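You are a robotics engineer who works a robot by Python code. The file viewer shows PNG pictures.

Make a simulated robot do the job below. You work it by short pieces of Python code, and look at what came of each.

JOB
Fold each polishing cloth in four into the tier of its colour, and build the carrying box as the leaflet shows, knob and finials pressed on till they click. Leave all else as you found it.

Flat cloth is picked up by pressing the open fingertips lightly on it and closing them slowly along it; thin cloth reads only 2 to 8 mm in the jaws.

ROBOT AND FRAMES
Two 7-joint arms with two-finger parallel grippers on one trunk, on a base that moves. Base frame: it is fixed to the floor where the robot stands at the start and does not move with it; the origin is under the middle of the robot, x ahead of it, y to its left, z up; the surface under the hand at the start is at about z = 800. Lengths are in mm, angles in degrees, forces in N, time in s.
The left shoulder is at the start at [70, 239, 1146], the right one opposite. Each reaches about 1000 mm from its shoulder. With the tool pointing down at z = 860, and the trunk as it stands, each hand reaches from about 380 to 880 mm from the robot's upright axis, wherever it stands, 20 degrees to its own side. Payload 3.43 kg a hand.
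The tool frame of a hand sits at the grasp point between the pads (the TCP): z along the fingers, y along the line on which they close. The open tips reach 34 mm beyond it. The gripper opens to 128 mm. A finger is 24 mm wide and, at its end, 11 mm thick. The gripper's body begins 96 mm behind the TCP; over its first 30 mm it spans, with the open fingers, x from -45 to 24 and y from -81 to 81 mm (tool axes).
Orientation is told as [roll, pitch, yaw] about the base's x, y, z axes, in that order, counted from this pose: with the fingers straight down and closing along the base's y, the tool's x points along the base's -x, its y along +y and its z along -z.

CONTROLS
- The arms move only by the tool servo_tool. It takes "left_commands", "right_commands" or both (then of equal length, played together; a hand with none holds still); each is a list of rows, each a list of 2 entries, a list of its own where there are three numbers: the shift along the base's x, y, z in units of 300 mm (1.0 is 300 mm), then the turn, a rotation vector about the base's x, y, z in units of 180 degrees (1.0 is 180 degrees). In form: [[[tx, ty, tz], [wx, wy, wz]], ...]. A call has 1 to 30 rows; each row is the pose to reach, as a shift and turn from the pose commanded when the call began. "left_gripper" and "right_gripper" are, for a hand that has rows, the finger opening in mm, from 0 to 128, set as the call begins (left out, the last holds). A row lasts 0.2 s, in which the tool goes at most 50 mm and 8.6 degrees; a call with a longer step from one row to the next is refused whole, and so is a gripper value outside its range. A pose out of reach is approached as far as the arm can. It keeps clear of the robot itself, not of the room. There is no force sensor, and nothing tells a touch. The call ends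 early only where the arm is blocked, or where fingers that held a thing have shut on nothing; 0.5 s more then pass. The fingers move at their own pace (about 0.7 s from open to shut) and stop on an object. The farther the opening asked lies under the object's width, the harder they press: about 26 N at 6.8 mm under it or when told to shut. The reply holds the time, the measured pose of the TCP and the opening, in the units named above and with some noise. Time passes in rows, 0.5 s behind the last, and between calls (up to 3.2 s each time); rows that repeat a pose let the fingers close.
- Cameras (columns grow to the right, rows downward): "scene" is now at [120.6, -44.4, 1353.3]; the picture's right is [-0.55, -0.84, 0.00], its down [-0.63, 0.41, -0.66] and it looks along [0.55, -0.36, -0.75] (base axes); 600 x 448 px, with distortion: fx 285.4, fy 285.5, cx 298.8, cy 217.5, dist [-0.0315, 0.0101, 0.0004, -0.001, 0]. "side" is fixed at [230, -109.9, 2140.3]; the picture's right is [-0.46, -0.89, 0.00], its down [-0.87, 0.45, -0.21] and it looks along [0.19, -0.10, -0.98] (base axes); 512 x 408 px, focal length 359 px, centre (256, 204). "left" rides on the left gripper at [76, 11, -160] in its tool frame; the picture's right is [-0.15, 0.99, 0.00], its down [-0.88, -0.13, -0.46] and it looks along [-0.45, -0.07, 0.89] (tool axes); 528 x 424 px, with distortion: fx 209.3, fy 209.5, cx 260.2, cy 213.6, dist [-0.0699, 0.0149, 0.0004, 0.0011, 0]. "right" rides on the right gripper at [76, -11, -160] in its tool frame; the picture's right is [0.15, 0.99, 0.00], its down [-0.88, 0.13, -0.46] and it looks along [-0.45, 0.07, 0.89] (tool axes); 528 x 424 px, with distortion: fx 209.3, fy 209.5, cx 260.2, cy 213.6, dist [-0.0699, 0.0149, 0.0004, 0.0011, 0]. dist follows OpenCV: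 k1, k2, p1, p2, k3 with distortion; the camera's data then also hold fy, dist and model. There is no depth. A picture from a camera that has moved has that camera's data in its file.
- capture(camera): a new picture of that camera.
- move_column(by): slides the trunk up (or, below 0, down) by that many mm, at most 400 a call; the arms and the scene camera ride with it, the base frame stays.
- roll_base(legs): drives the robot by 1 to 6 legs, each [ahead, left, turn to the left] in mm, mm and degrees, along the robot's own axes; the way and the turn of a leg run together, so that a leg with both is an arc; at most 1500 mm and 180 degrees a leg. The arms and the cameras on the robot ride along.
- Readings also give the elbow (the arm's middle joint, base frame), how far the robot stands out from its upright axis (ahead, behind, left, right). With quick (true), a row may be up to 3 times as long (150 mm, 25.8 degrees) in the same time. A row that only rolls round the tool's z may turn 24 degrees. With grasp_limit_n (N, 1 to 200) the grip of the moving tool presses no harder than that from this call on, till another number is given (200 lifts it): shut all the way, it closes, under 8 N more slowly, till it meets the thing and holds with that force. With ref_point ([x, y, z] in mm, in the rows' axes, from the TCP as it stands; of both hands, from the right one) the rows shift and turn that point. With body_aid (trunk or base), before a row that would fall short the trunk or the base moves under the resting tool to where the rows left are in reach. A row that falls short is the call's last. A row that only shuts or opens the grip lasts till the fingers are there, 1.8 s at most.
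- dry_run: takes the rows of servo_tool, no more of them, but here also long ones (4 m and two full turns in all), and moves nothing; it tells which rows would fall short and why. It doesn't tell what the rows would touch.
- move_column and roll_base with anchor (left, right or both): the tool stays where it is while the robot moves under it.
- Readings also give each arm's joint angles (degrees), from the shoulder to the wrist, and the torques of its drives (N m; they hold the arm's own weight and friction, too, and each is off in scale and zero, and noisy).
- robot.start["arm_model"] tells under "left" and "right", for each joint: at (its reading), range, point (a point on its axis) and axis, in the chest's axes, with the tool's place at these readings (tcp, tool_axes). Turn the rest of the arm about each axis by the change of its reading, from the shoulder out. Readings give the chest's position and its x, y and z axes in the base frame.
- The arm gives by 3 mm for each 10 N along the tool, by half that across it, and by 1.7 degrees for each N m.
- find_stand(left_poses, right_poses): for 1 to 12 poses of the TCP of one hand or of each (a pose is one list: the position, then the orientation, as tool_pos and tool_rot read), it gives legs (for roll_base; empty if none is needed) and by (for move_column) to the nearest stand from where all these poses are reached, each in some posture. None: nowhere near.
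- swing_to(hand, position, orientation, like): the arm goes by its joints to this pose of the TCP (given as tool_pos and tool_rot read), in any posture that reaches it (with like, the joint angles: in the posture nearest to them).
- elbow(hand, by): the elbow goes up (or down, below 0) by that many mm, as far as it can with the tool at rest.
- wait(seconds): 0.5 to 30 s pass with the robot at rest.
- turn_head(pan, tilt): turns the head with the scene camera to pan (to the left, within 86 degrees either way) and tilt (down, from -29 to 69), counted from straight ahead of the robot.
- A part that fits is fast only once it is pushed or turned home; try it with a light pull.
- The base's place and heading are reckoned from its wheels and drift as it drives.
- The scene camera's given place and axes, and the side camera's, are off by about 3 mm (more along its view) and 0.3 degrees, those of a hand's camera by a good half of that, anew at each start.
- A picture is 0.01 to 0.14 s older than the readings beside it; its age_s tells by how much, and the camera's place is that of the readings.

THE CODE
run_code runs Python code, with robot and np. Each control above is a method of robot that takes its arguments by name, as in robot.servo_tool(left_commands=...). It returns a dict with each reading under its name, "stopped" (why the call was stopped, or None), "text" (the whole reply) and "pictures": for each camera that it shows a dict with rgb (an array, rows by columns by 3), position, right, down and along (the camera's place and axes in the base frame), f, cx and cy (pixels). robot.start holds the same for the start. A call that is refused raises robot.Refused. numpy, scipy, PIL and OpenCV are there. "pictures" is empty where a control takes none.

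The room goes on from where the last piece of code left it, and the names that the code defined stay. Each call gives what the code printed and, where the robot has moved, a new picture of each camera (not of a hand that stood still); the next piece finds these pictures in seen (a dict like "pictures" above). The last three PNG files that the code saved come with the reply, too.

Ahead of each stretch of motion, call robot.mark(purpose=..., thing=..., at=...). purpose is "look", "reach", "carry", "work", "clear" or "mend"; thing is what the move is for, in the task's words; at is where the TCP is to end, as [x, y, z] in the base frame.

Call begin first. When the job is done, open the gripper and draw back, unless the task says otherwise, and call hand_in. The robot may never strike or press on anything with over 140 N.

Request:
begin()

```text
The code runs in /workdir/runs/start0.
time: 0.0
left_tool_pos: [520.9, 37.9, 1026.0]
left_tool_rot: [0.0, 0.1, 0.1]
left_gripper_width: 128.0
left_joint angles: [99.7, 22.2, -83.5, 108.9, -78.2, 96.6, -92.1]
left_joint torques: [27.74, -0.44, 9.64, -1.12, 0.04, -0.04, -0.13]
left_elbow: [472.0, 372.0, 1219.0]
right_tool_pos: [409.4, -324.4, 988.7]
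right_tool_rot: [0.0, 0.1, 0.0]
right_gripper_width: 128.0
right_joint angles: [87.5, 66.9, -70.6, 136.4, -78.2, 102.4, -109.4]
right_joint torques: [12.45, 0.48, 7.97, -2.09, -0.03, -0.01, -0.01]
right_elbow: [267.0, -621.0, 1148.0]
trunk travel left (down, up): [-626.0, 314.0]
robot x, y, heading: [-1.6, -4.8, -0.1]
stands out: [580.0, 300.0, 440.0, 700.0]
chest position: [4.3, -1.4, 1145.5]
chest axes: [[1.0, 0.0, -0.0037], [0.0, 1.0, 0.0012], [0.0037, -0.0012, 1.0]]
head pan, tilt: [-33.1, 48.7]
at 0 s; pictures: scene, right, left, side
```

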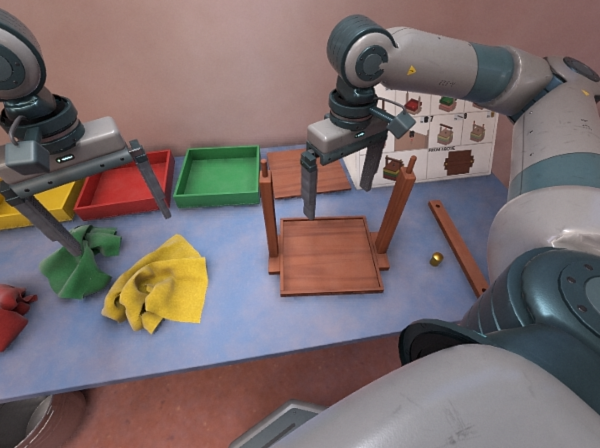

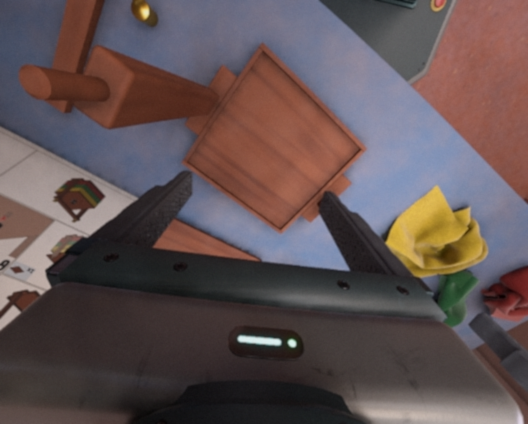

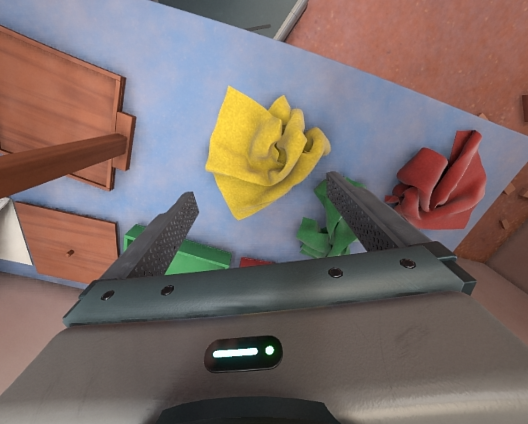

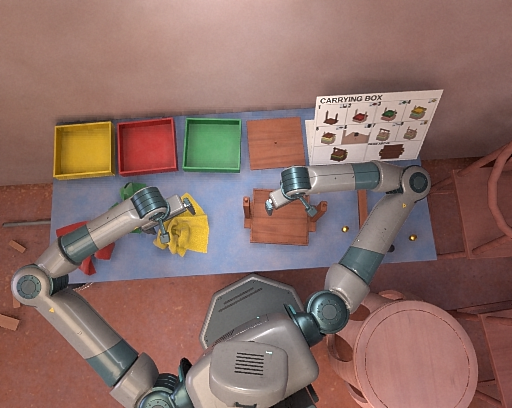

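```python
import numpy as np, cv2
from PIL import Image
print(robot.start.keys())
P=robot.start['pictures']
for k,v in P.items():
    print(k,{a:(b if a!='rgb' else b.shape) for a,b in v.items()})
def crop(pic,box,s,name):
    rgb=pic['rgb'] if isinstance(pic,dict) else pic
    x0,y0,x1,y1=box
    im=Image.fromarray(np.asarray(rgb).astype(np.uint8)).crop(box).resize((int((x1-x0)*s),int((y1-y0)*s)),Image.LANCZOS)
    im.save(name)
crop(P['side'],(295,80,455,175),7,'a.png')
crop(P['side'],(30,80,460,290),3,'b.png')
crop(P['scene'],(240,60,520,320),4,'c.png')
print(robot.start['arm_model'])
```

```text
dict_keys(['stopped', 'text', 'time', 'left_tool_pos', 'left_tool_rot', 'left_gripper_width', 'left_joint angles', 'left_joint torques', 'left_elbow', 'right_tool_pos', 'right_tool_rot', 'right_gripper_width', 'right_joint angles', 'right_joint torques', 'right_elbow', 'trunk travel left (down, up)', 'robot x, y, heading', 'stands out', 'chest position', 'chest axes', 'head pan, tilt', 'pictures', 'arm_model'])
scene {'position': array([ 120.6,  -44.4, 1353.3]), 'right': array([-0.5457, -0.838 ,  0.001 ]), 'down': array([-0.6316,  0.4105, -0.6577]), 'along': array([ 0.5507, -0.3596, -0.7533]), 'f': 285.4, 'cx': 298.8, 'cy': 217.5, 'fy': 285.5, 'dist': array([-0.0315,  0.0101,  0.0004, -0.001 ,  0.    ]), 'model': 'radial', 'age_s': 0.022, 'rgb': (448, 600, 3)}
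right {'position': array([ 334.6, -336.2, 1148.6]), 'right': array([-0.1475,  0.989 ,  0.0026]), 'down': array([0.8809, 0.1302, 0.4549]), 'along': array([ 0.4496,  0.0694, -0.8905]), 'f': 209.3, 'cx': 260.2, 'cy': 213.6, 'fy': 209.5, 'dist': array([-0.0699,  0.0149,  0.0004,  0.0011,  0.    ]), 'model': 'radial', 'age_s': 0.036, 'rgb': (424, 528, 3)}
left {'position': array([ 446.5,   48.9, 1184.8]), 'right': array([0.1442, 0.9896, 0.0016]), 'down': array([ 0.8814, -0.1292,  0.4544]), 'along': array([ 0.4498, -0.0641, -0.8909]), 'f': 209.3, 'cx': 260.2, 'cy': 213.6, 'fy': 209.5, 'dist': array([-0.0699,  0.0149,  0.0004,  0.0011,  0.    ]), 'model': 'radial', 'age_s': 0.026, 'rgb': (424, 528, 3)}
side {'position': array([ 230. , -109.9, 2140.3]), 'right': array([-0.4606, -0.8876,  0.    ]), 'down': array([-0.8674,  0.4501, -0.2124]), 'along': array([ 0.1885, -0.0978, -0.9772]), 'f': 359.2, 'cx': 256.0, 'cy': 204.0, 'age_s': 0.113, 'rgb': (408, 512, 3)}
{'left': {'at': [99.75, 22.24, -83.48, 108.88, -78.17, 96.57, -92.09], 'range': [[-66.0, 170.0], [-23.0, 147.0], [-147.0, 147.0], [2.0, 144.0], [-164.0, 164.0], [-115.0, 115.0], [-172.0, 172.0]], 'point': [[65.7, 164.7, 0.4], [65.7, 240.8, 0.3], [182.9, 289.5, 20.8], [467.7, 373.1, 74.5], [503.6, 268.2, 93.9], [512.0, 41.0, 120.6], [512.3, 40.9, 65.6]], 'axis': [[0.0, -1.0, 0.0012], [-0.173, 0.0012, 0.9849], [-0.9116, -0.3787, -0.1597], [0.2142, -0.1063, -0.971], [-0.0368, 0.9925, -0.1168], [0.9993, 0.0377, 0.0051], [-0.0052, 0.0022, 1.0]], 'slides': [False, False, False, False, False, False, False], 'tcp': [513.2, 40.5, -115.4], 'tool_axes': [[-1.0, -0.0011, -0.0052], [-0.0011, 1.0, -0.0022], [0.0052, -0.0022, -1.0]]}, 'right': {'at': [87.5, 66.87, -70.61, 136.41, -78.23, 102.42, -109.36], 'range': [[-66.0, 170.0], [-23.0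, 147.0], [-147.0, 147.0], [2.0, 144.0], [-164.0, 164.0], [-115.0, 115.0], [-172.0, 172.0]], 'point': [[65.7, -161.9, 0.8], [65.7, -238.0, 0.9], [116.2, -356.2, -1.0], [262.6, -619.9, 4.3], [327.0, -532.6, 34.2], [400.8, -321.6, 83.4], [401.1, -321.7, 28.4]], 'axis': [[0.0, -1.0, 0.0012], [-0.0399, -0.0012, -0.9992], [0.3925, -0.9197, -0.0146], [-0.2673, -0.1292, 0.9549], [0.3226, 0.9218, 0.215], [-0.9434, 0.3315, -0.0056], [0.0053, -0.0018, -1.0]], 'slides': [False, False, False, False, False, False, False], 'tcp': [402.1, -322.0, -152.6], 'tool_axes': [[-1.0, 0.0, -0.0053], [0.0, 1.0, -0.0018], [0.0053, -0.0018, -1.0]]}}
at 0 s; pictures: a.png, b.png, c.png
```

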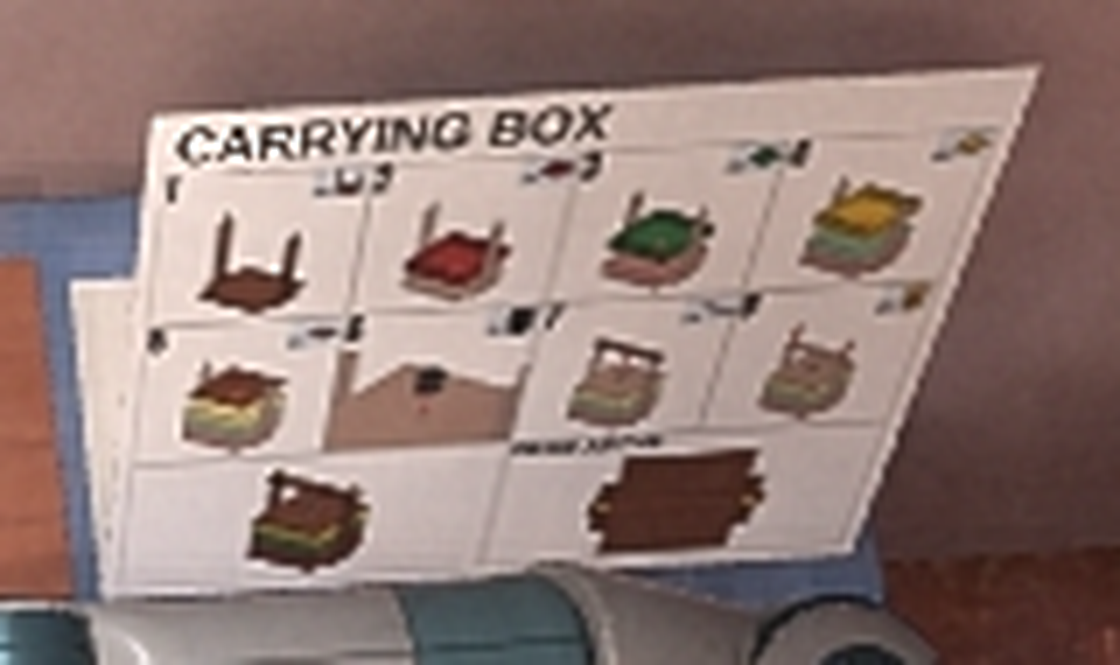

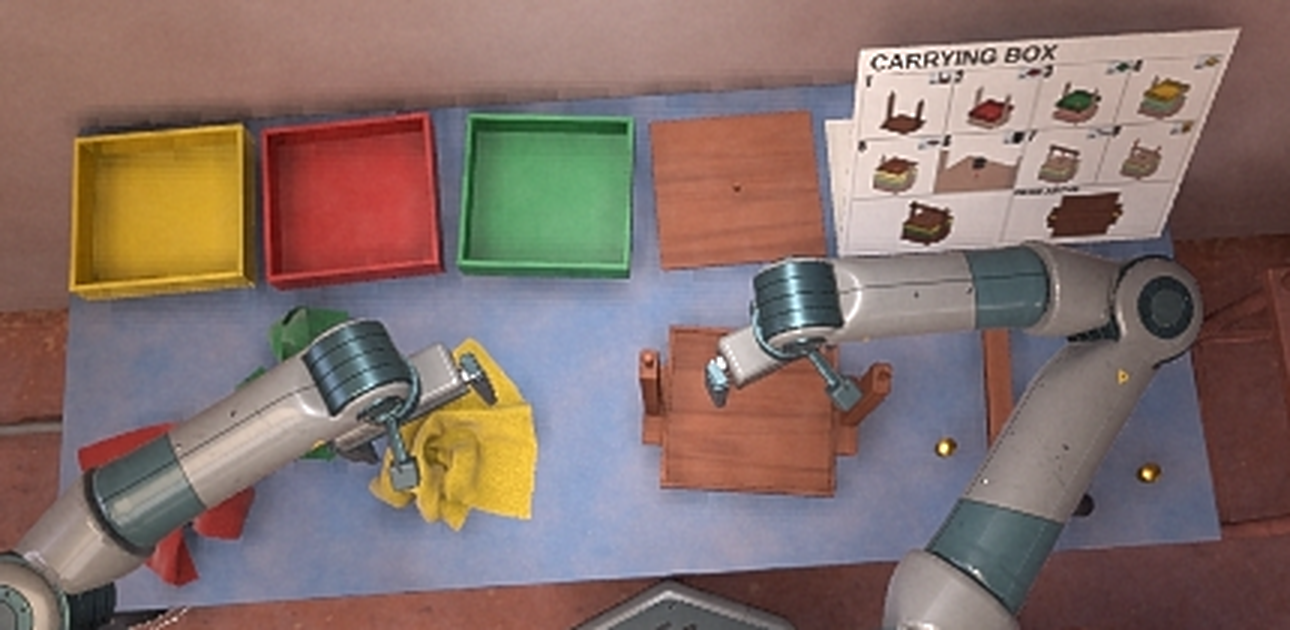

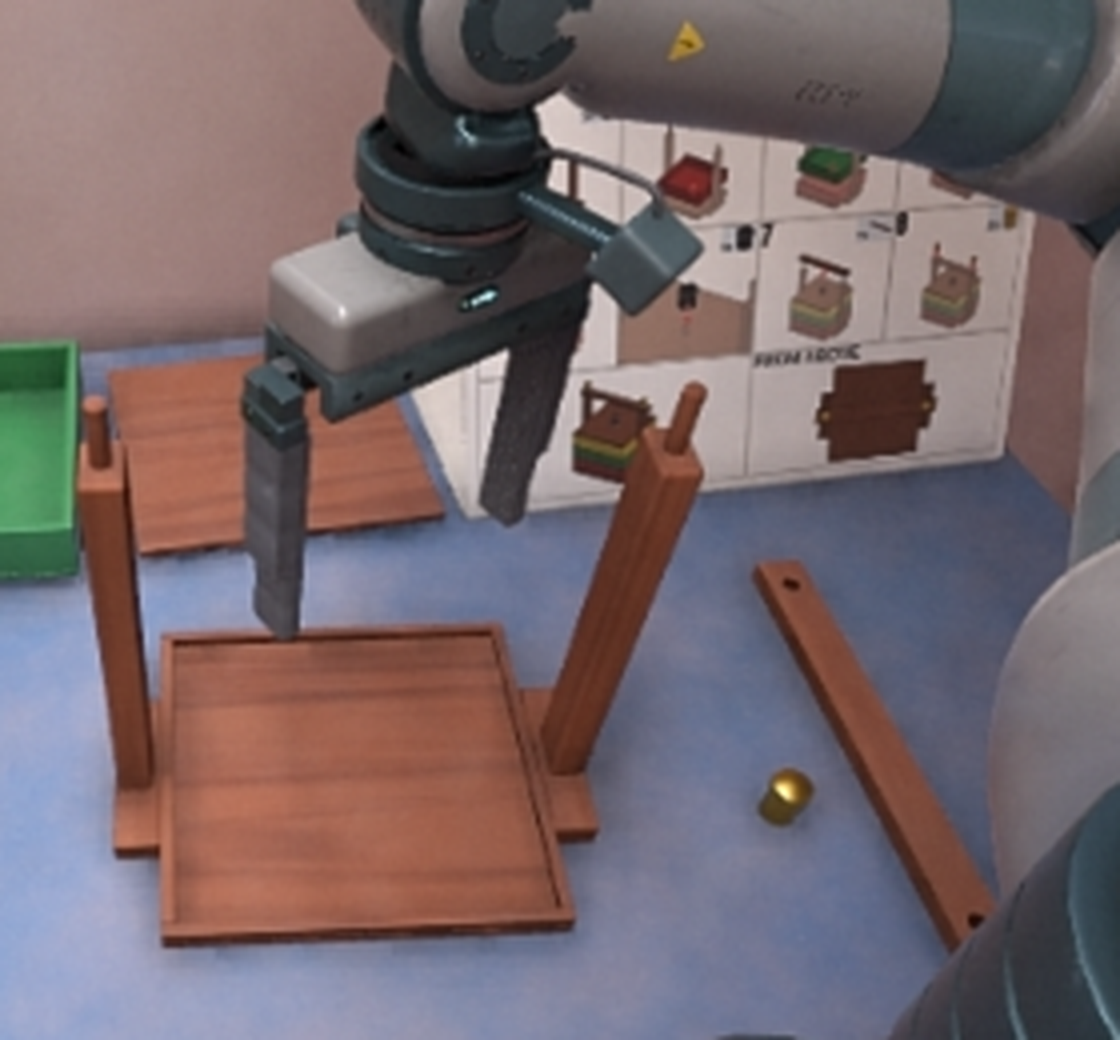

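```python
from scipy.spatial.transform import Rotation as Rot
def K_of(p): return np.array([[p['f'],0,p['cx']],[0,p.get('fy',p['f']),p['cy']],[0,0,1.]])
def D_of(p): return np.array(p.get('dist',np.zeros(5)),float)
def Rc(p):
    M=np.array([p['right'],p['down'],p['along']],float)
    u,s,vt=np.linalg.svd(M); return u@vt
def ray(p,uv):
    pts=cv2.undistortPointsIter(np.array(uv,float).reshape(-1,1,2),K_of(p),D_of(p),None,None,(cv2.TERM_CRITERIA_COUNT|cv2.TERM_CRITERIA_EPS,100,1e-9)).reshape(-1,2)
    d=np.c_[pts,np.ones(len(pts))]@Rc(p)
    return d/np.linalg.norm(d,axis=1)[:,None]
def onz(p,uv,z):
    d=ray(p,uv); o=np.array(p['position'],float)
    t=(z-o[2])/d[:,2]
    r=o+d*t[:,None]
    return r[0] if np.ndim(uv)==1 else r
def proj(p,X):
    X=np.array(X,float); sh=X.shape
    c=(X.reshape(-1,3)-p['position'])@Rc(p).T
    z=np.where(c[:,2]>1e-3,c[:,2],np.nan)
    x=c[:,0]/z;y=c[:,1]/z
    k1,k2,p1,p2,k3=D_of(p); r2=x*x+y*y
    f=1+k1*r2+k2*r2**2+k3*r2**3
    xd=x*f+2*p1*x*y+p2*(r2+2*x*x); yd=y*f+p1*(r2+2*y*y)+2*p2*x*y
    return np.c_[p['f']*xd+p['cx'],p.get('fy',p['f'])*yd+p['cy']].reshape(sh[:-1]+(2,))
def tri(obs):
    A=np.zeros((3,3));b=np.zeros(3);L=[]
    for p,uv in obs:
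        d=ray(p,uv)[0];o=np.array(p['position'],float)
        M=np.eye(3)-np.outer(d,d);A+=M;b+=M@o;L.append((M,o))
    X=np.linalg.solve(A,b)
    return X,[round(float(np.linalg.norm(M@(X-o))),1) for M,o in L]
np.set_printoptions(precision=1,suppress=True,linewidth=160)
s=P['side'];sc=P['scene']
for uv in [(55,122),(312,108),(420,160),(436.5,259.5),(68,283)]:
    print(uv,onz(s,uv,800))
print('frame corners')
print(tri([(s,(30+662/3,80+487/3)),(sc,(240+163/4,60+938/4)),(P['right'],(366,149))]))
print(tri([(s,(30+834/3,80+496/3)),(sc,(240+574/4,60+918/4)),(P['right'],(263,44))]))
print(tri([(s,(30+669/3,80+327/3)),(sc,(240+162/4,60+634/4)),(P['right'],(280,233))]))
print('finial',tri([(s,(30+946/3,80+447/3)),(sc,(240+787/4,60+797/4)),(P['right'],(144,12))]))
print('yellow corner',tri([(s,(30+531/3,80+518/3)),(sc,(199,323)),(P['left'],(229,86)),(P['right'],(437,186))]))
```

```text
(55, 122) [1159.8  317.5  800. ]
(312, 108) [ 737.5 -629.   800. ]
(420, 160) [ 349.  -896.5  800. ]
(436.5, 259.5) [  -4.8 -739.3  800. ]
(68, 283) [542.6 499.8 800. ]
frame corners
(array([ 365.8, -158.6,  806.8]), [1.3, 1.8, 0.9])
(array([ 256.7, -342.8,  809.9]), [2.8, 1.5, 1.4])
(array([ 545.3, -263.8,  803.4]), [3.1, 2.1, 1.1])
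finial (array([ 244.5, -495.2,  814.1]), [3.9, 2.5, 2.9])
yellow corner (array([406.4,   4.1, 797.1]), [2.7, 2.6, 1.0, 1.5])
at 0 s; pictures: none, as the robot has not moved
```

```python
TH=np.radians(-23.8)
EA=np.array([np.cos(TH),np.sin(TH),0]);EL=np.array([-np.sin(TH),np.cos(TH),0]);EZ=np.array([0,0,1.])
RT=np.c_[EA,EL,EZ]
def B(a,l=None,z=None):
    if l is None: return np.asarray(a,float)@RT.T
    return RT@np.array([a,l,z],float)
def T(X): return np.asarray(X,float)@RT
def rect(p,a0,a1,l0,l1,z,s=1.,name=None,grid=50,marks=()):
    # up = +a ; left=+l
    H=int((a1-a0)*s);W=int((l1-l0)*s)
    aa=a1-(np.arange(H)+.5)/s; ll=l1-(np.arange(W)+.5)/s
    A,L=np.meshgrid(aa,ll,indexing='ij')
    X=B(np.stack([A,L,np.full_like(A,z)],-1))
    uv=np.nan_to_num(proj(p,X),nan=-10).astype(np.float32)
    im=cv2.remap(np.ascontiguousarray(p['rgb']).astype(np.uint8),uv[...,0],uv[...,1],cv2.INTER_CUBIC)
    raw=im.copy()
    if grid:
        ov=im.copy()
        for a in np.arange(np.ceil(a0/grid)*grid,a1,grid):
            y=int(round((a1-a)*s-.5));cv2.line(ov,(0,y),(W,y),(255,255,255),1)
        for l in np.arange(np.ceil(l0/grid)*grid,l1,grid):
            x=int(round((l1-l)*s-.5));cv2.line(ov,(x,0),(x,H),(255,255,255),1)
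        im=cv2.addWeighted(ov,.25,im,.75,0)
        for a in np.arange(np.ceil(a0/grid)*grid,a1,grid):
            y=int((a1-a)*s);cv2.putText(im,str(int(a)),(2,y-2),0,.4,(255,255,255),1,cv2.LINE_AA)
        for l in np.arange(np.ceil(l0/grid)*grid,l1,grid):
            x=int((l1-l)*s);cv2.putText(im,str(int(l)),(x+2,12),0,.4,(255,255,255),1,cv2.LINE_AA)
    for m in marks:
        cv2.drawMarker(im,(int((l1-m[1])*s),int((a1-m[0])*s)),(0,255,255),cv2.MARKER_CROSS,12,1)
    if name: Image.fromarray(im).save(name)
    return im
rect(s,200,1000,-750,800,798,1.0,'a.png');
rect(sc,200,1000,-750,800,798,1.0,'b.png');
rect(P['left'],250,750,-100,750,798,1.6,'c.png');
print(T(robot.start['left_tool_pos']),T(robot.start['right_tool_pos']))
```

```text
[ 461.3  244.9 1026. ] [ 505.5 -131.6  988.7]
at 0 s; pictures: a.png, b.png, c.png
```

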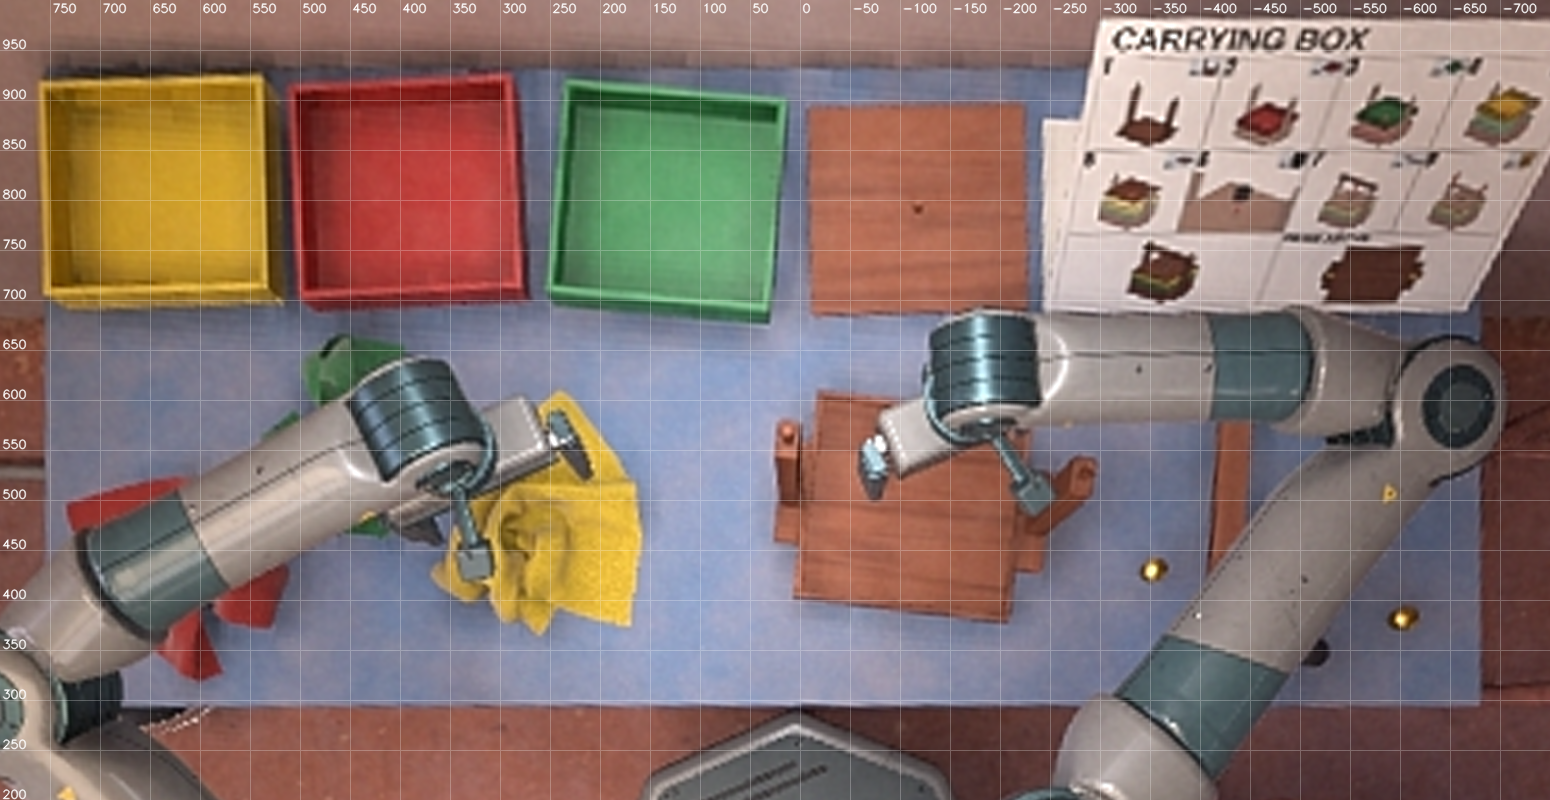

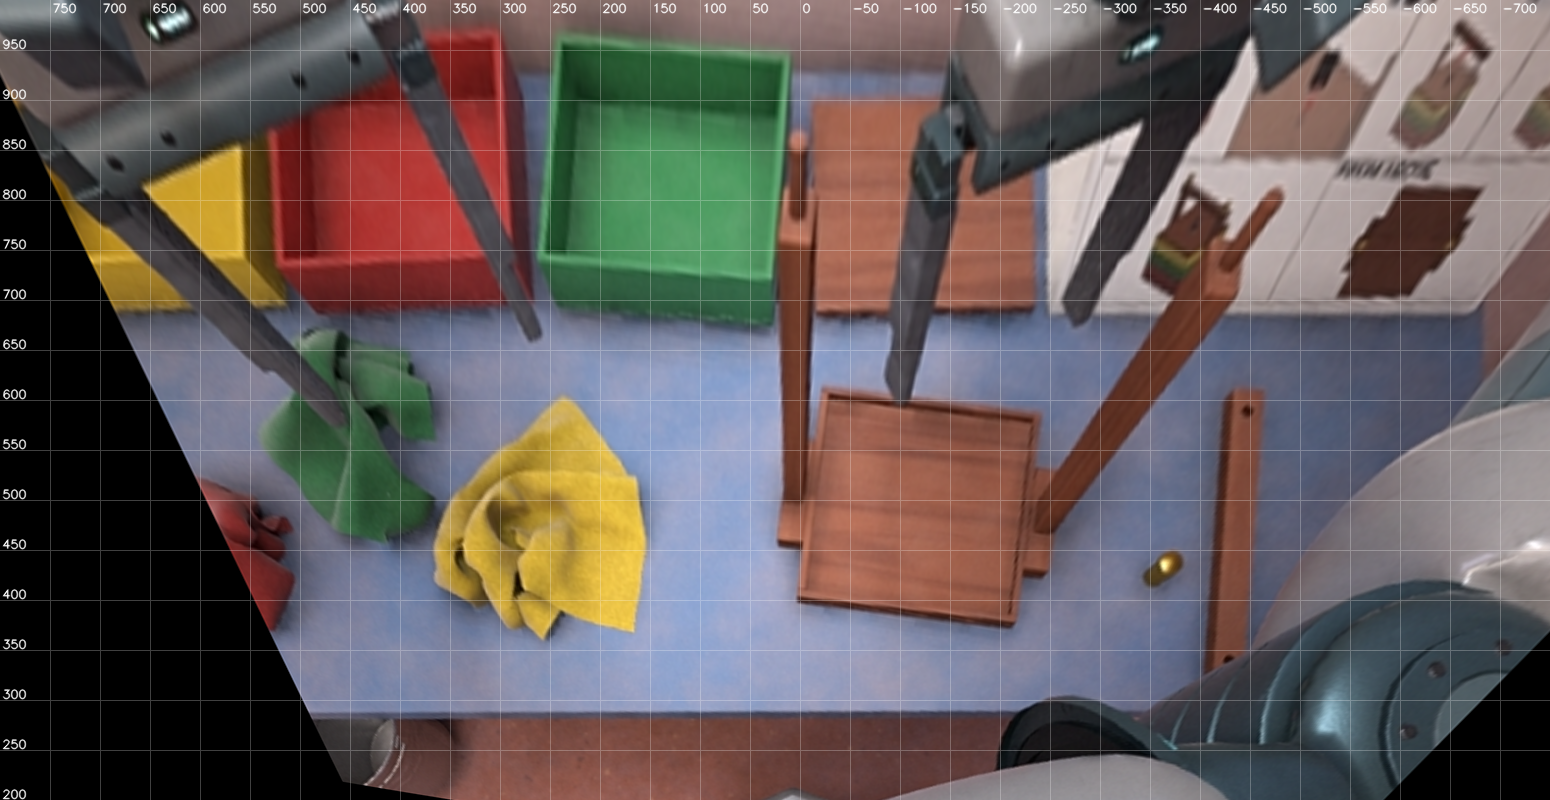

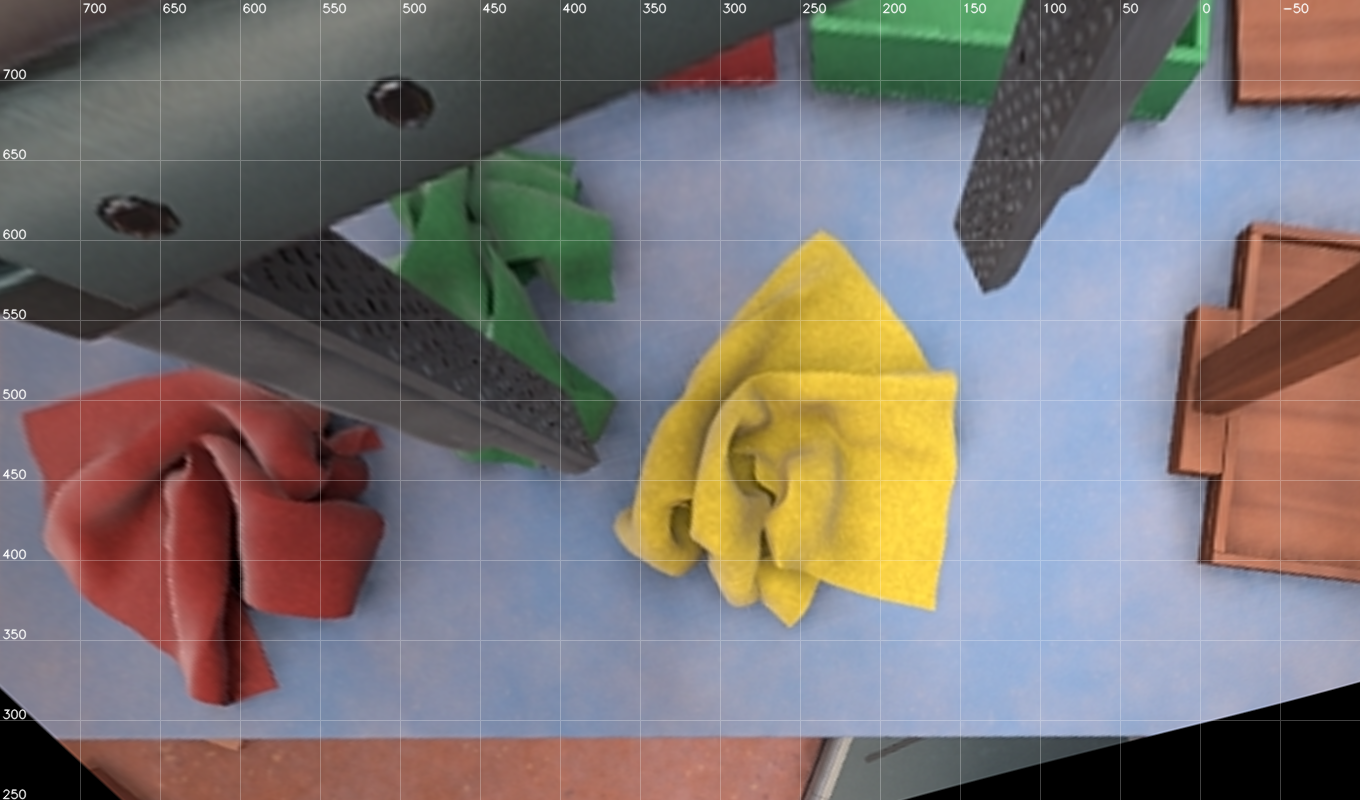

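```python
def cap(cam,n=1):
    acc=None
    for i in range(n):
        r=robot.capture(camera=cam); p=r['pictures'][cam]
        acc=p['rgb'].astype(float) if acc is None else acc+p['rgb']
    p=dict(p);p['rgb']=np.clip(acc/n+.5,0,255).astype(np.uint8)
    return p
L0=cap('left',6);S0=cap('side',4);C0=cap('scene',6);R0=cap('right',6)
crop(L0,(190,70,350,230),7,'a.png')
crop(C0,(20,205,220,345),6,'b.png')
crop(S0,(0,0,512,408),2.5,'c.png')
print(T(onz(C0,(45,420),300)),T(onz(L0,(300,20),300)))
```

```text
[347.8 758.2 300. ] [ 86.4 280.1 300. ]
at 0 s; pictures: a.png, b.png, c.png
```

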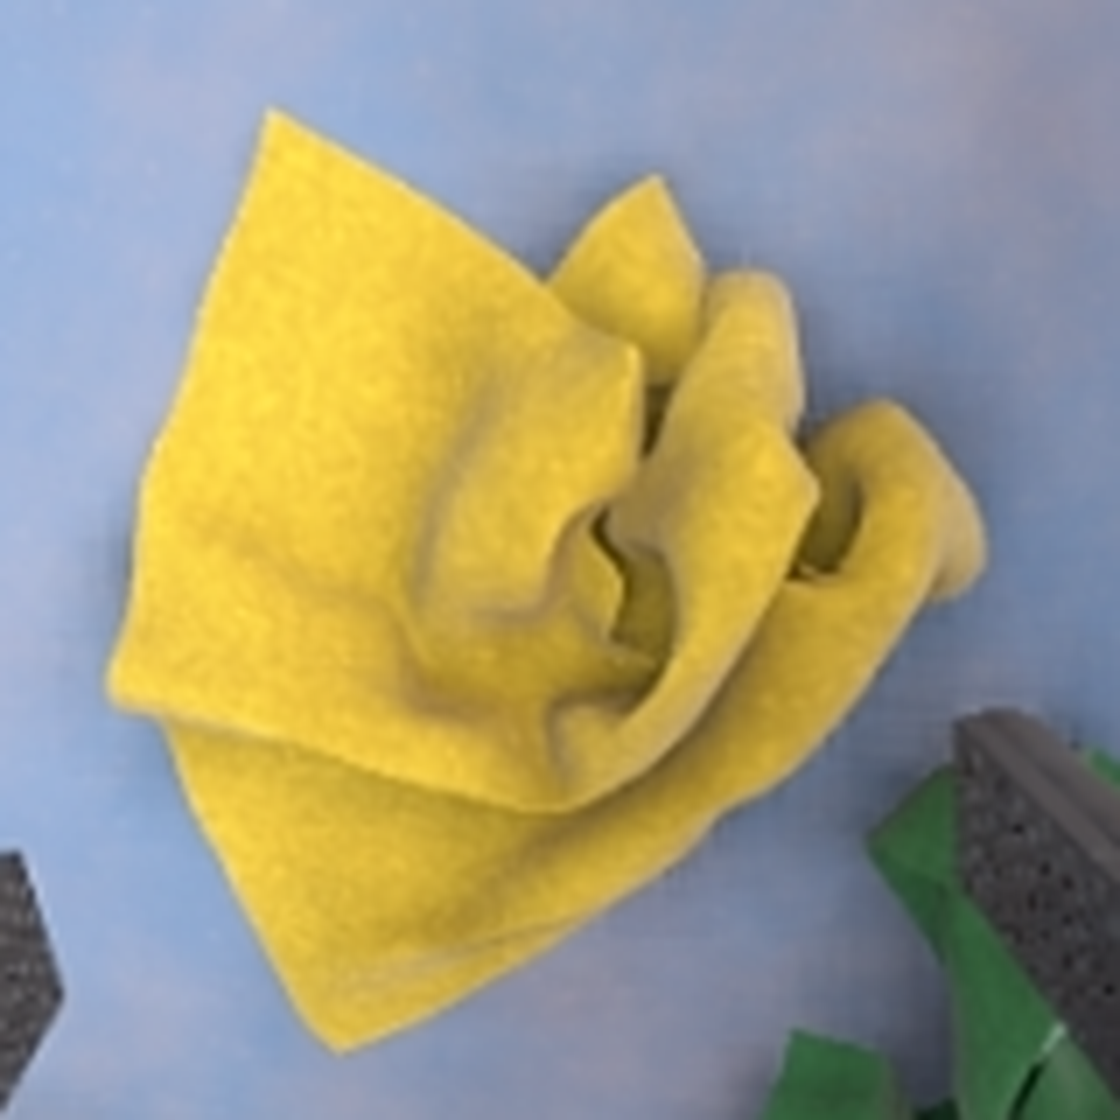

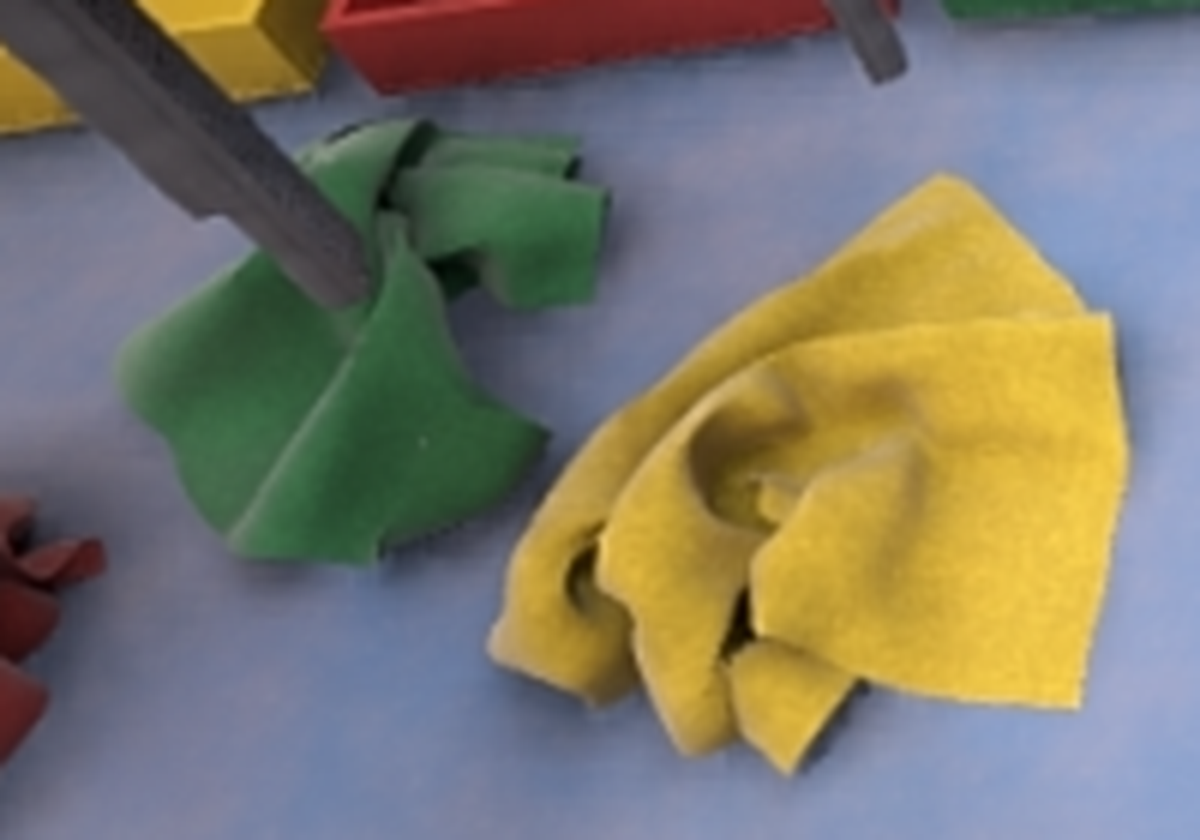

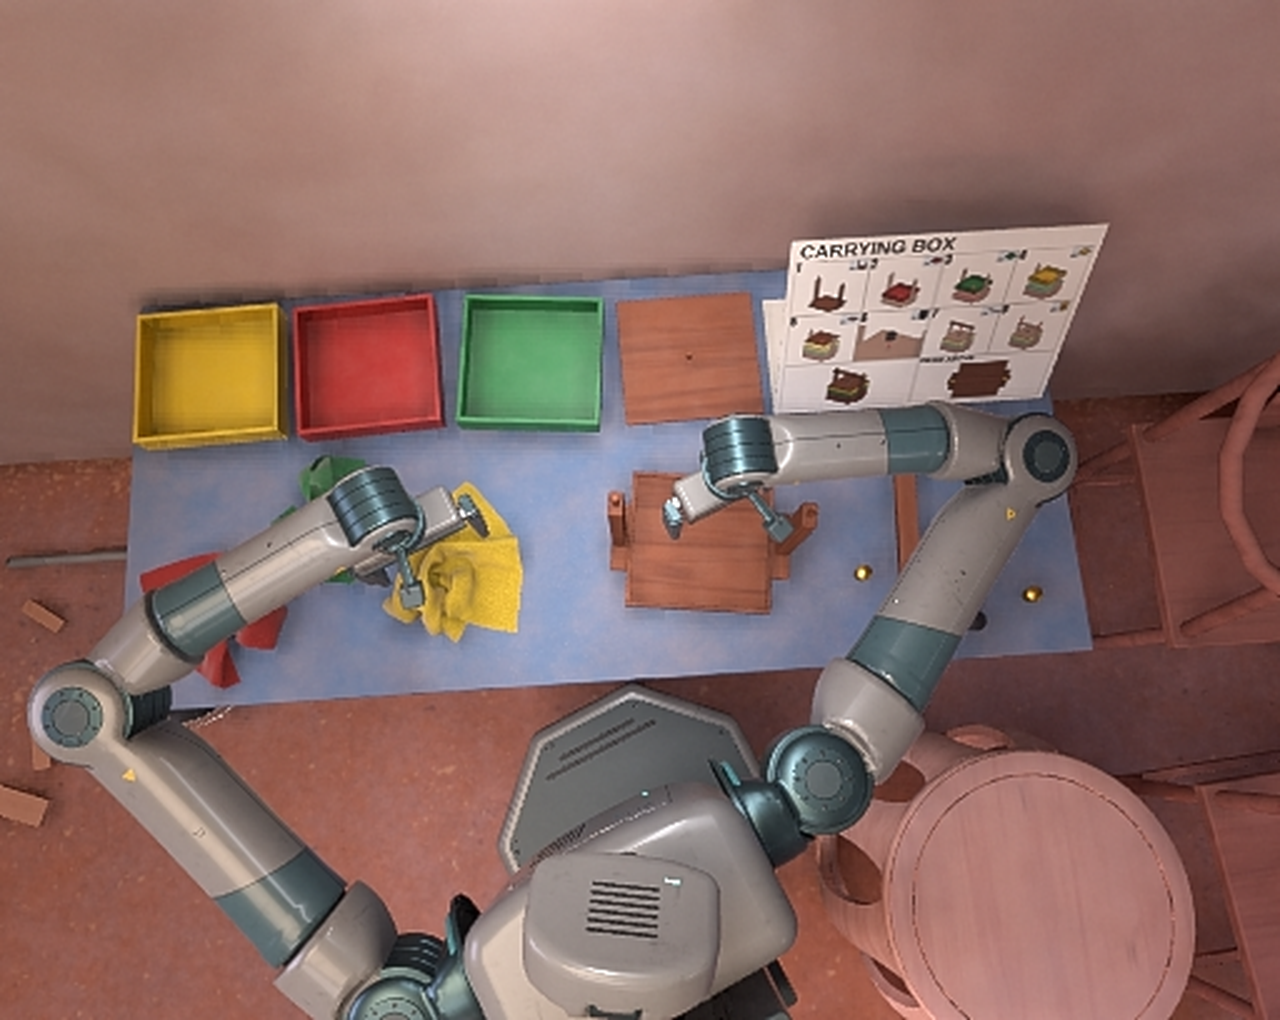

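```python
def triT(obs):
    X,e=tri(obs);return T(X),e
print('right dowel top',triT([(s,(30+885/3,80+370/3)),(sc,(240+695/4,60+390/4)),(P['right'],(33,81))]))
print('left dowel top',triT([(s,(30+650/3,80+354/3)),(sc,(240+95/4,60+403/4))]))
print('right post shoulder',triT([(sc,(240+676/4,60+452/4)),(P['right'],(101,90))]))
print('yellow A',triT([(L0,(190+270/7,70+106/7)),(C0,(20+1081/6,205+708/6)),(R0,(437,186))]))
print('yellow tip',triT([(L0,(190+659/7,70+173/7)),(C0,(20+790/6,205+774/6))]))
print('yellow fold',triT([(L0,(190+108/7,70+700/7)),(C0,(20+1110/6,205+314/6))]))
print('yellow B',triT([(L0,(190+338/7,70+1054/7)),(C0,(20+943/6,205+174/6))]))
print('green c',triT([(L0,(190+793/7,70+1030/7)),(C0,(20+595/6,205+300/6))]))
print('green c2',triT([(L0,(190+866/7,70+845/7)),(C0,(20+551/6,205+432/6))]))
print('green tier FL top',triT([(s,(30+459/3,80+265/3)),(sc,(173.5,197))]))
r=robot.dry_run(right_commands=[[[0,0,.3],[0,0,0]]]);print(r)
crop(R0,(0,0,528,424),2.5,'a.png')
crop(L0,(280,110,500,280),6,'b.png')
```

```text
right dowel top (array([ 472.3, -236.1, 1072.6]), [4.9, 3.6, 3.5])
left dowel top (array([ 509.1,    4.3, 1063.1]), [0.7, 0.7])
right post shoulder (array([ 475.6, -244.4, 1032.5]), [0.8, 0.8])
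yellow A (array([368.9, 166.6, 797.5]), [0.6, 2.5, 2.9])
yellow tip (array([358.5, 256.5, 798.1]), [1.2, 1.2])
yellow fold (array([510.9, 157.6, 814. ]), [1.3, 1.3])
yellow B (array([613.1, 239. , 785.5]), [0.9, 0.9])
green c (array([569.8, 372.1, 783.6]), [1.0, 1.0])
green c2 (array([503.3, 367.3, 794. ]), [0.8, 0.8])
green tier FL top (array([693. , 241.7, 837.8]), [0.2, 0.2])
{'stopped': None, 'text': 'every row is in reach', 'every row is in reach': '', 'pictures': {}}
at 0 s; pictures: scene, side, a.png, b.png
```

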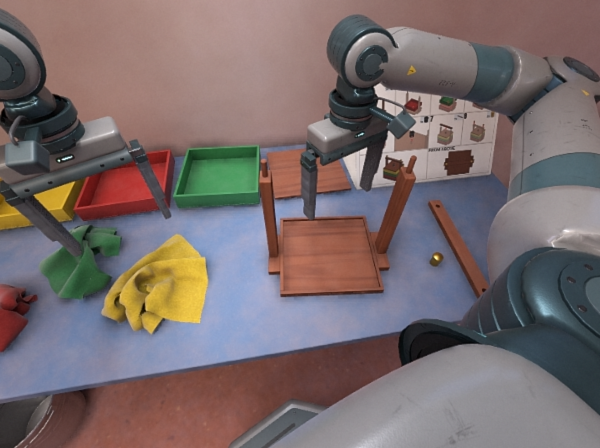

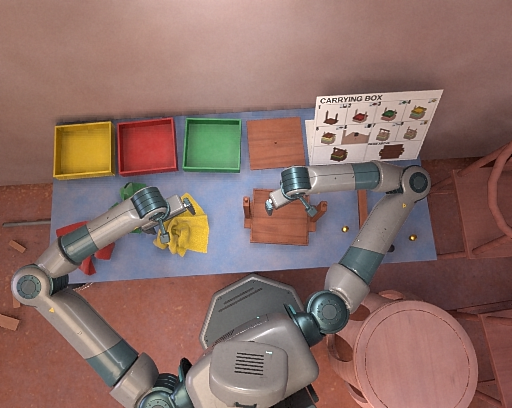

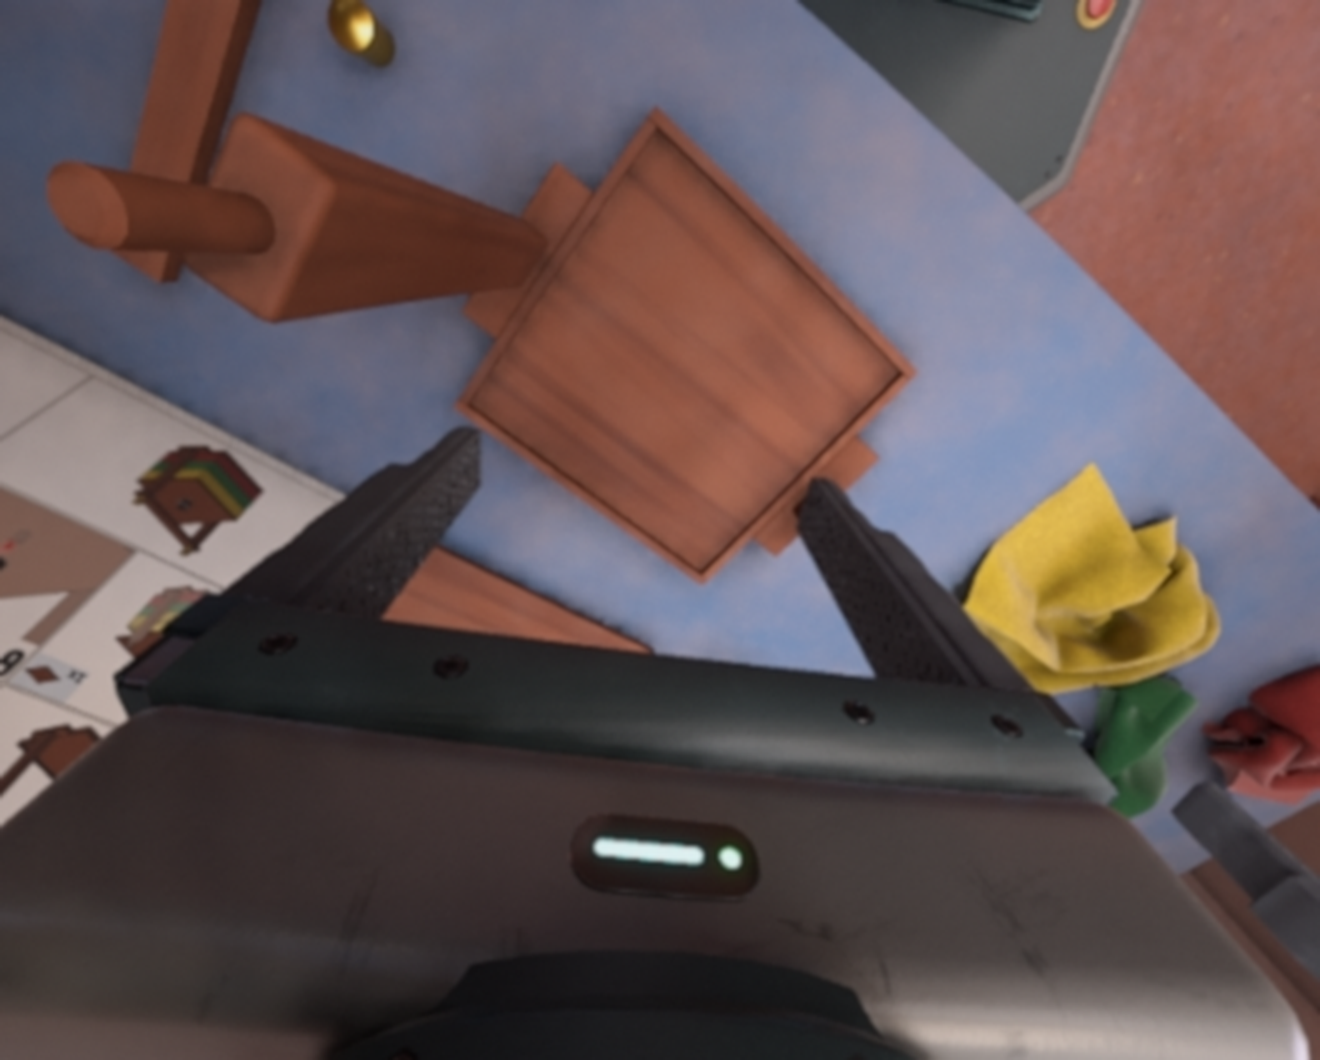

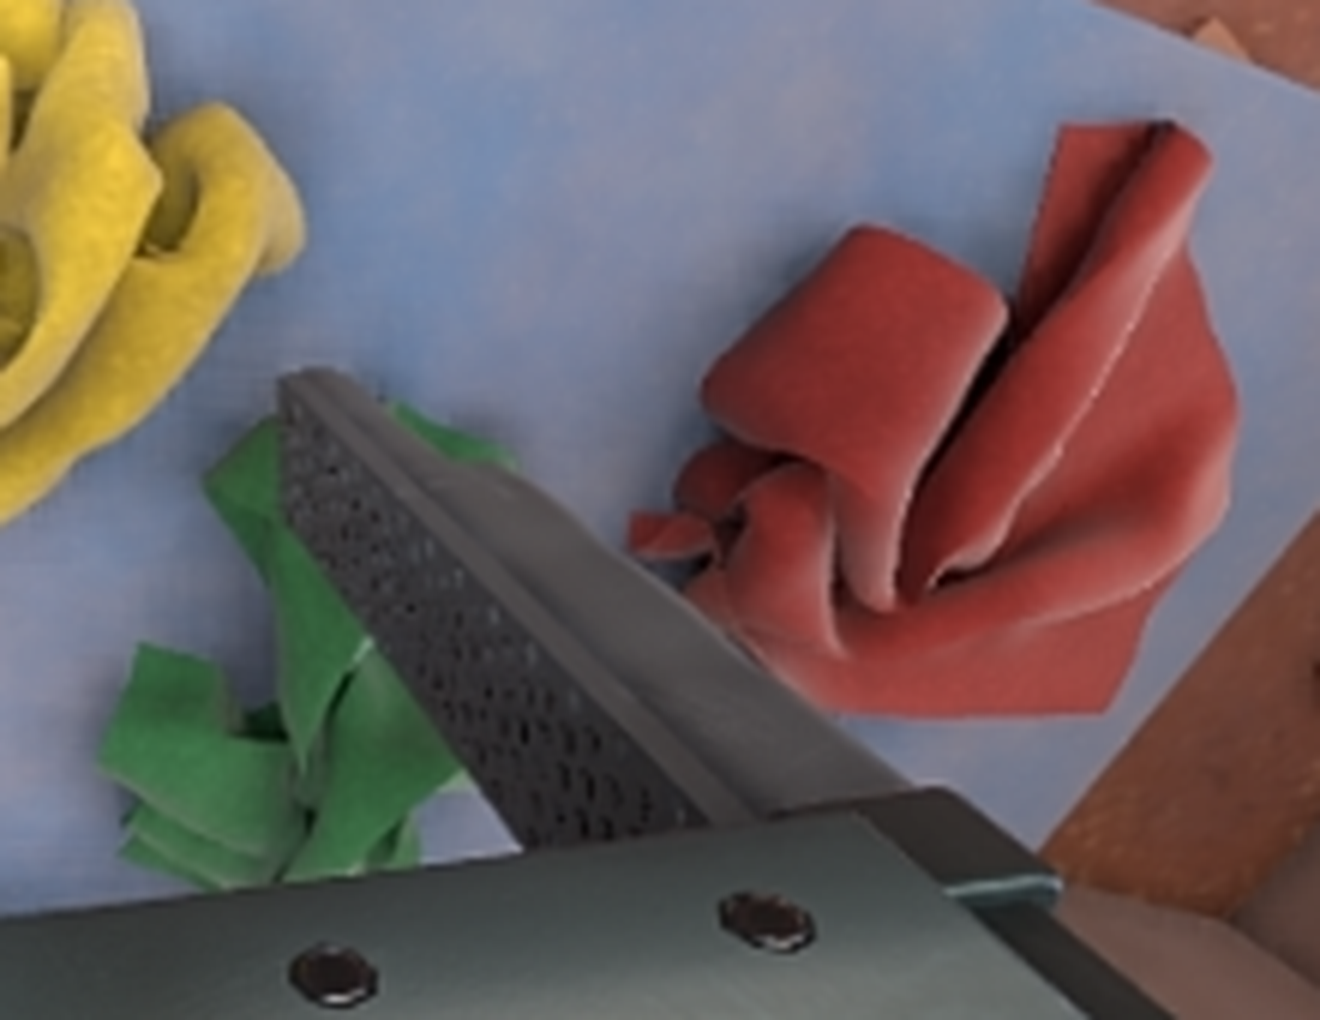

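```python
from scipy.optimize import least_squares
from scipy.spatial.transform import Slerp
AM=robot.start['arm_model']
R00=np.diag([-1.,1,-1])
def fk(h,q,chest=None,cax=None):
    m=AM[h];Rm=np.eye(3);t=np.zeros(3);pts=[]
    for i in range(7):
        p=np.array(m['point'][i]);ax=np.array(m['axis'][i]);ax=ax/np.linalg.norm(ax)
        pts.append(Rm@p+t)
        Ri=Rot.from_rotvec(ax*np.radians(q[i]-m['at'][i])).as_matrix()
        t=Rm@(p-Ri@p)+t;Rm=Rm@Ri
    tcp=Rm@np.array(m['tcp'])+t;Rt=Rm@np.array(m['tool_axes']).T
    pts=np.array(pts)
    if chest is not None:
        C=np.array(cax).T
        return C@tcp+chest,C@Rt,pts@C.T+chest
    return tcp,Rt,pts
def rotm(rpy): return Rot.from_euler('xyz',rpy,degrees=True).as_matrix()@R00
def rpy(Rm): return Rot.from_matrix(Rm@R00).as_euler('xyz',degrees=True)
ST=dict(robot.start)
def upd(r):
    for k,v in r.items():
        if k not in('pictures',): ST[k]=v
    return r
def pos(h): return T(ST[h+'_tool_pos'])
def ori(h): return RT.T@rotm(ST[h+'_tool_rot'])   # in table axes
def O(yaw=0,ta=0,tl=0):
    # table-axes orientation: yaw about z, then fingers leaned toward +a by ta and toward +l by tl
    return (Rot.from_rotvec(np.radians([tl,-ta,0]))*Rot.from_euler('z',yaw,degrees=True)).as_matrix()@R00
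def show():
    for h in('left','right'):
        print(h,'pos',pos(h),'rpy',rpy(ori(h)),'w',ST[h+'_gripper_width'],'elb',T(ST[h+'_elbow']),'q',np.array(ST[h+'_joint angles']))
    xy=ST['robot x, y, heading'];print('base',T([xy[0],xy[1],0])[:2],xy[2]-np.degrees(TH),'chest',T(ST['chest position']),'t',ST['time'],'stopped',ST['stopped'])
def ik(h,p,Rm,q0=None,base=None,cz=None):
    # table-frame target; least change from q0
    if q0 is None:q0=np.array(ST[h+'_joint angles'])
    if base is None: ch=T(ST['chest position']);cax=(RT.T@np.array(ST['chest axes']).T).T
    else: ch=np.array([base[0]+5,base[1],cz]);cax=Rot.from_euler('z',base[2],degrees=True).as_matrix().T
    rg=np.array(AM[h]['range'])
    def f(q):
        t,R_,_=fk(h,q,ch,cax)
        return np.r_[t-p,Rot.from_matrix(R_@Rm.T).as_rotvec()*300,(q-q0)*.03]
    r=least_squares(f,np.clip(q0,rg[:,0]+2.1,rg[:,1]-2.1),bounds=(rg[:,0]+2,rg[:,1]-2))
    t,R_,pts=fk(h,r.x,ch,cax)
    return r.x,np.linalg.norm(r.fun[:6]),pts
for cz in(1146,1286):
  for h,p,o in[('right',(320,80,832),O(-90)),('right',(320,80,832),O(90)),('right',(380,180,832),O(0)),('right',(590,240,832),O(0)),('left',(320,400,832),O(90)),('left',(320,400,832),O(-90)),('left',(590,240,832),O(0)),('left',(320,400,1200),O(90)),('right',(320,100,1200),O(-90))]:
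    q,e,pts=ik(h,np.array(p,float),o,base=(-80,300,0),cz=cz);print(cz,h,p,rpy(o)[2].round(),q,round(e,1),pts[3])
```

```text
1146 right (320, 80, 832) -90.0 [  63.9   50.8  -74.8  139.2 -104.6   98.6   -4.9] 0.0 [ 260.1 -250.1 1026. ]
1146 right (320, 80, 832) 90.0 [ 118.2   34.5 -145.   139.9 -104.7   48.6 -170. ] 4.9 [ 323.2 -165.1 1296.8]
1146 right (380, 180, 832) 0.0 [  72.5   34.7  -82.9  125.9 -103.2   95.9  -90.4] 0.0 [ 345.9 -155.4 1041.1]
1146 right (590, 240, 832) 0.0 [  79.4   18.2  -85.1   80.2  -99.9   89.8 -118.4] 0.0 [ 401.6  -40.8 1074.7]
1146 left (320, 400, 832) 90.0 [  73.8   31.2  -87.   134.4 -103.5   95.7   12.1] 0.0 [ 359.5  734.9 1042. ]
1146 left (320, 400, 832) -90.0 [  86.    30.5 -101.   134.4 -101.4   83.2 -165.1] 0.0 [ 375.   730.4 1114.5]
1146 left (590, 240, 832) 0.0 [  85.     2.7  -94.9   67.2  -92.5   83.5 -115.1] 0.0 [ 418.4  528.7 1107.5]
1146 left (320, 400, 1200) 90.0 [133.5  30.9 -93.  117.3 -47.8  90.7  -4.4] 0.0 [ 269.8  733.5 1410.1]
1146 right (320, 100, 1200) -90.0 [126.   45.  -83.4 121.2 -50.5 102.5  -7.7] 0.0 [ 251.5 -217.7 1342.7]
1286 right (320, 80, 832) -90.0 [  43.7   48.7  -74.2  129.2 -125.4   92.4  -14.6] 0.0 [ 209.4 -239.5 1072.6]
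1286 right (320, 80, 832) 90.0 [  91.2   38.8 -136.2  129.2 -121.8   55.7 -170. ] 0.1 [ 339.1 -189.  1272. ]
1286 right (380, 180, 832) 0.0 [  59.8   33.9  -89.1  117.  -119.4   87.2  -96.4] 0.0 [ 314.6 -150.2 1100.6]
1286 right (590, 240, 832) 0.0 [  69.5   15.3  -89.6   71.2 -107.1   79.1 -122.6] 0.0 [ 386.5  -20.1 1141. ]
1286 left (320, 400, 832) 90.0 [  53.7   31.6  -86.9  124.9 -124.4   94.1    1.2] 0.0 [ 300.2  737.6 1062.5]
1286 left (320, 400, 832) -90.0 [  79.3   26.5 -118.3  125.  -118.    69.8 -164.1] 0.0 [ 377.4  706.4 1199. ]
1286 left (590, 240, 832) 0.0 [  74.4   -0.8 -100.1   56.9  -97.9   73.6 -119.8] 0.0 [ 401.9  502.8 1167.6]
1286 left (320, 400, 1200) 90.0 [116.9  31.5 -93.2 130.6 -65.1  83.8   7. ] 0.0 [ 331.6  737.3 1458.9]
1286 right (320, 100, 1200) -90.0 [107.1  47.6 -81.3 134.9 -66.4  96.5  -0.4] 0.0 [ 287.6 -232.7 1385. ]
at 0 s; pictures: none, as the robot has not moved
```

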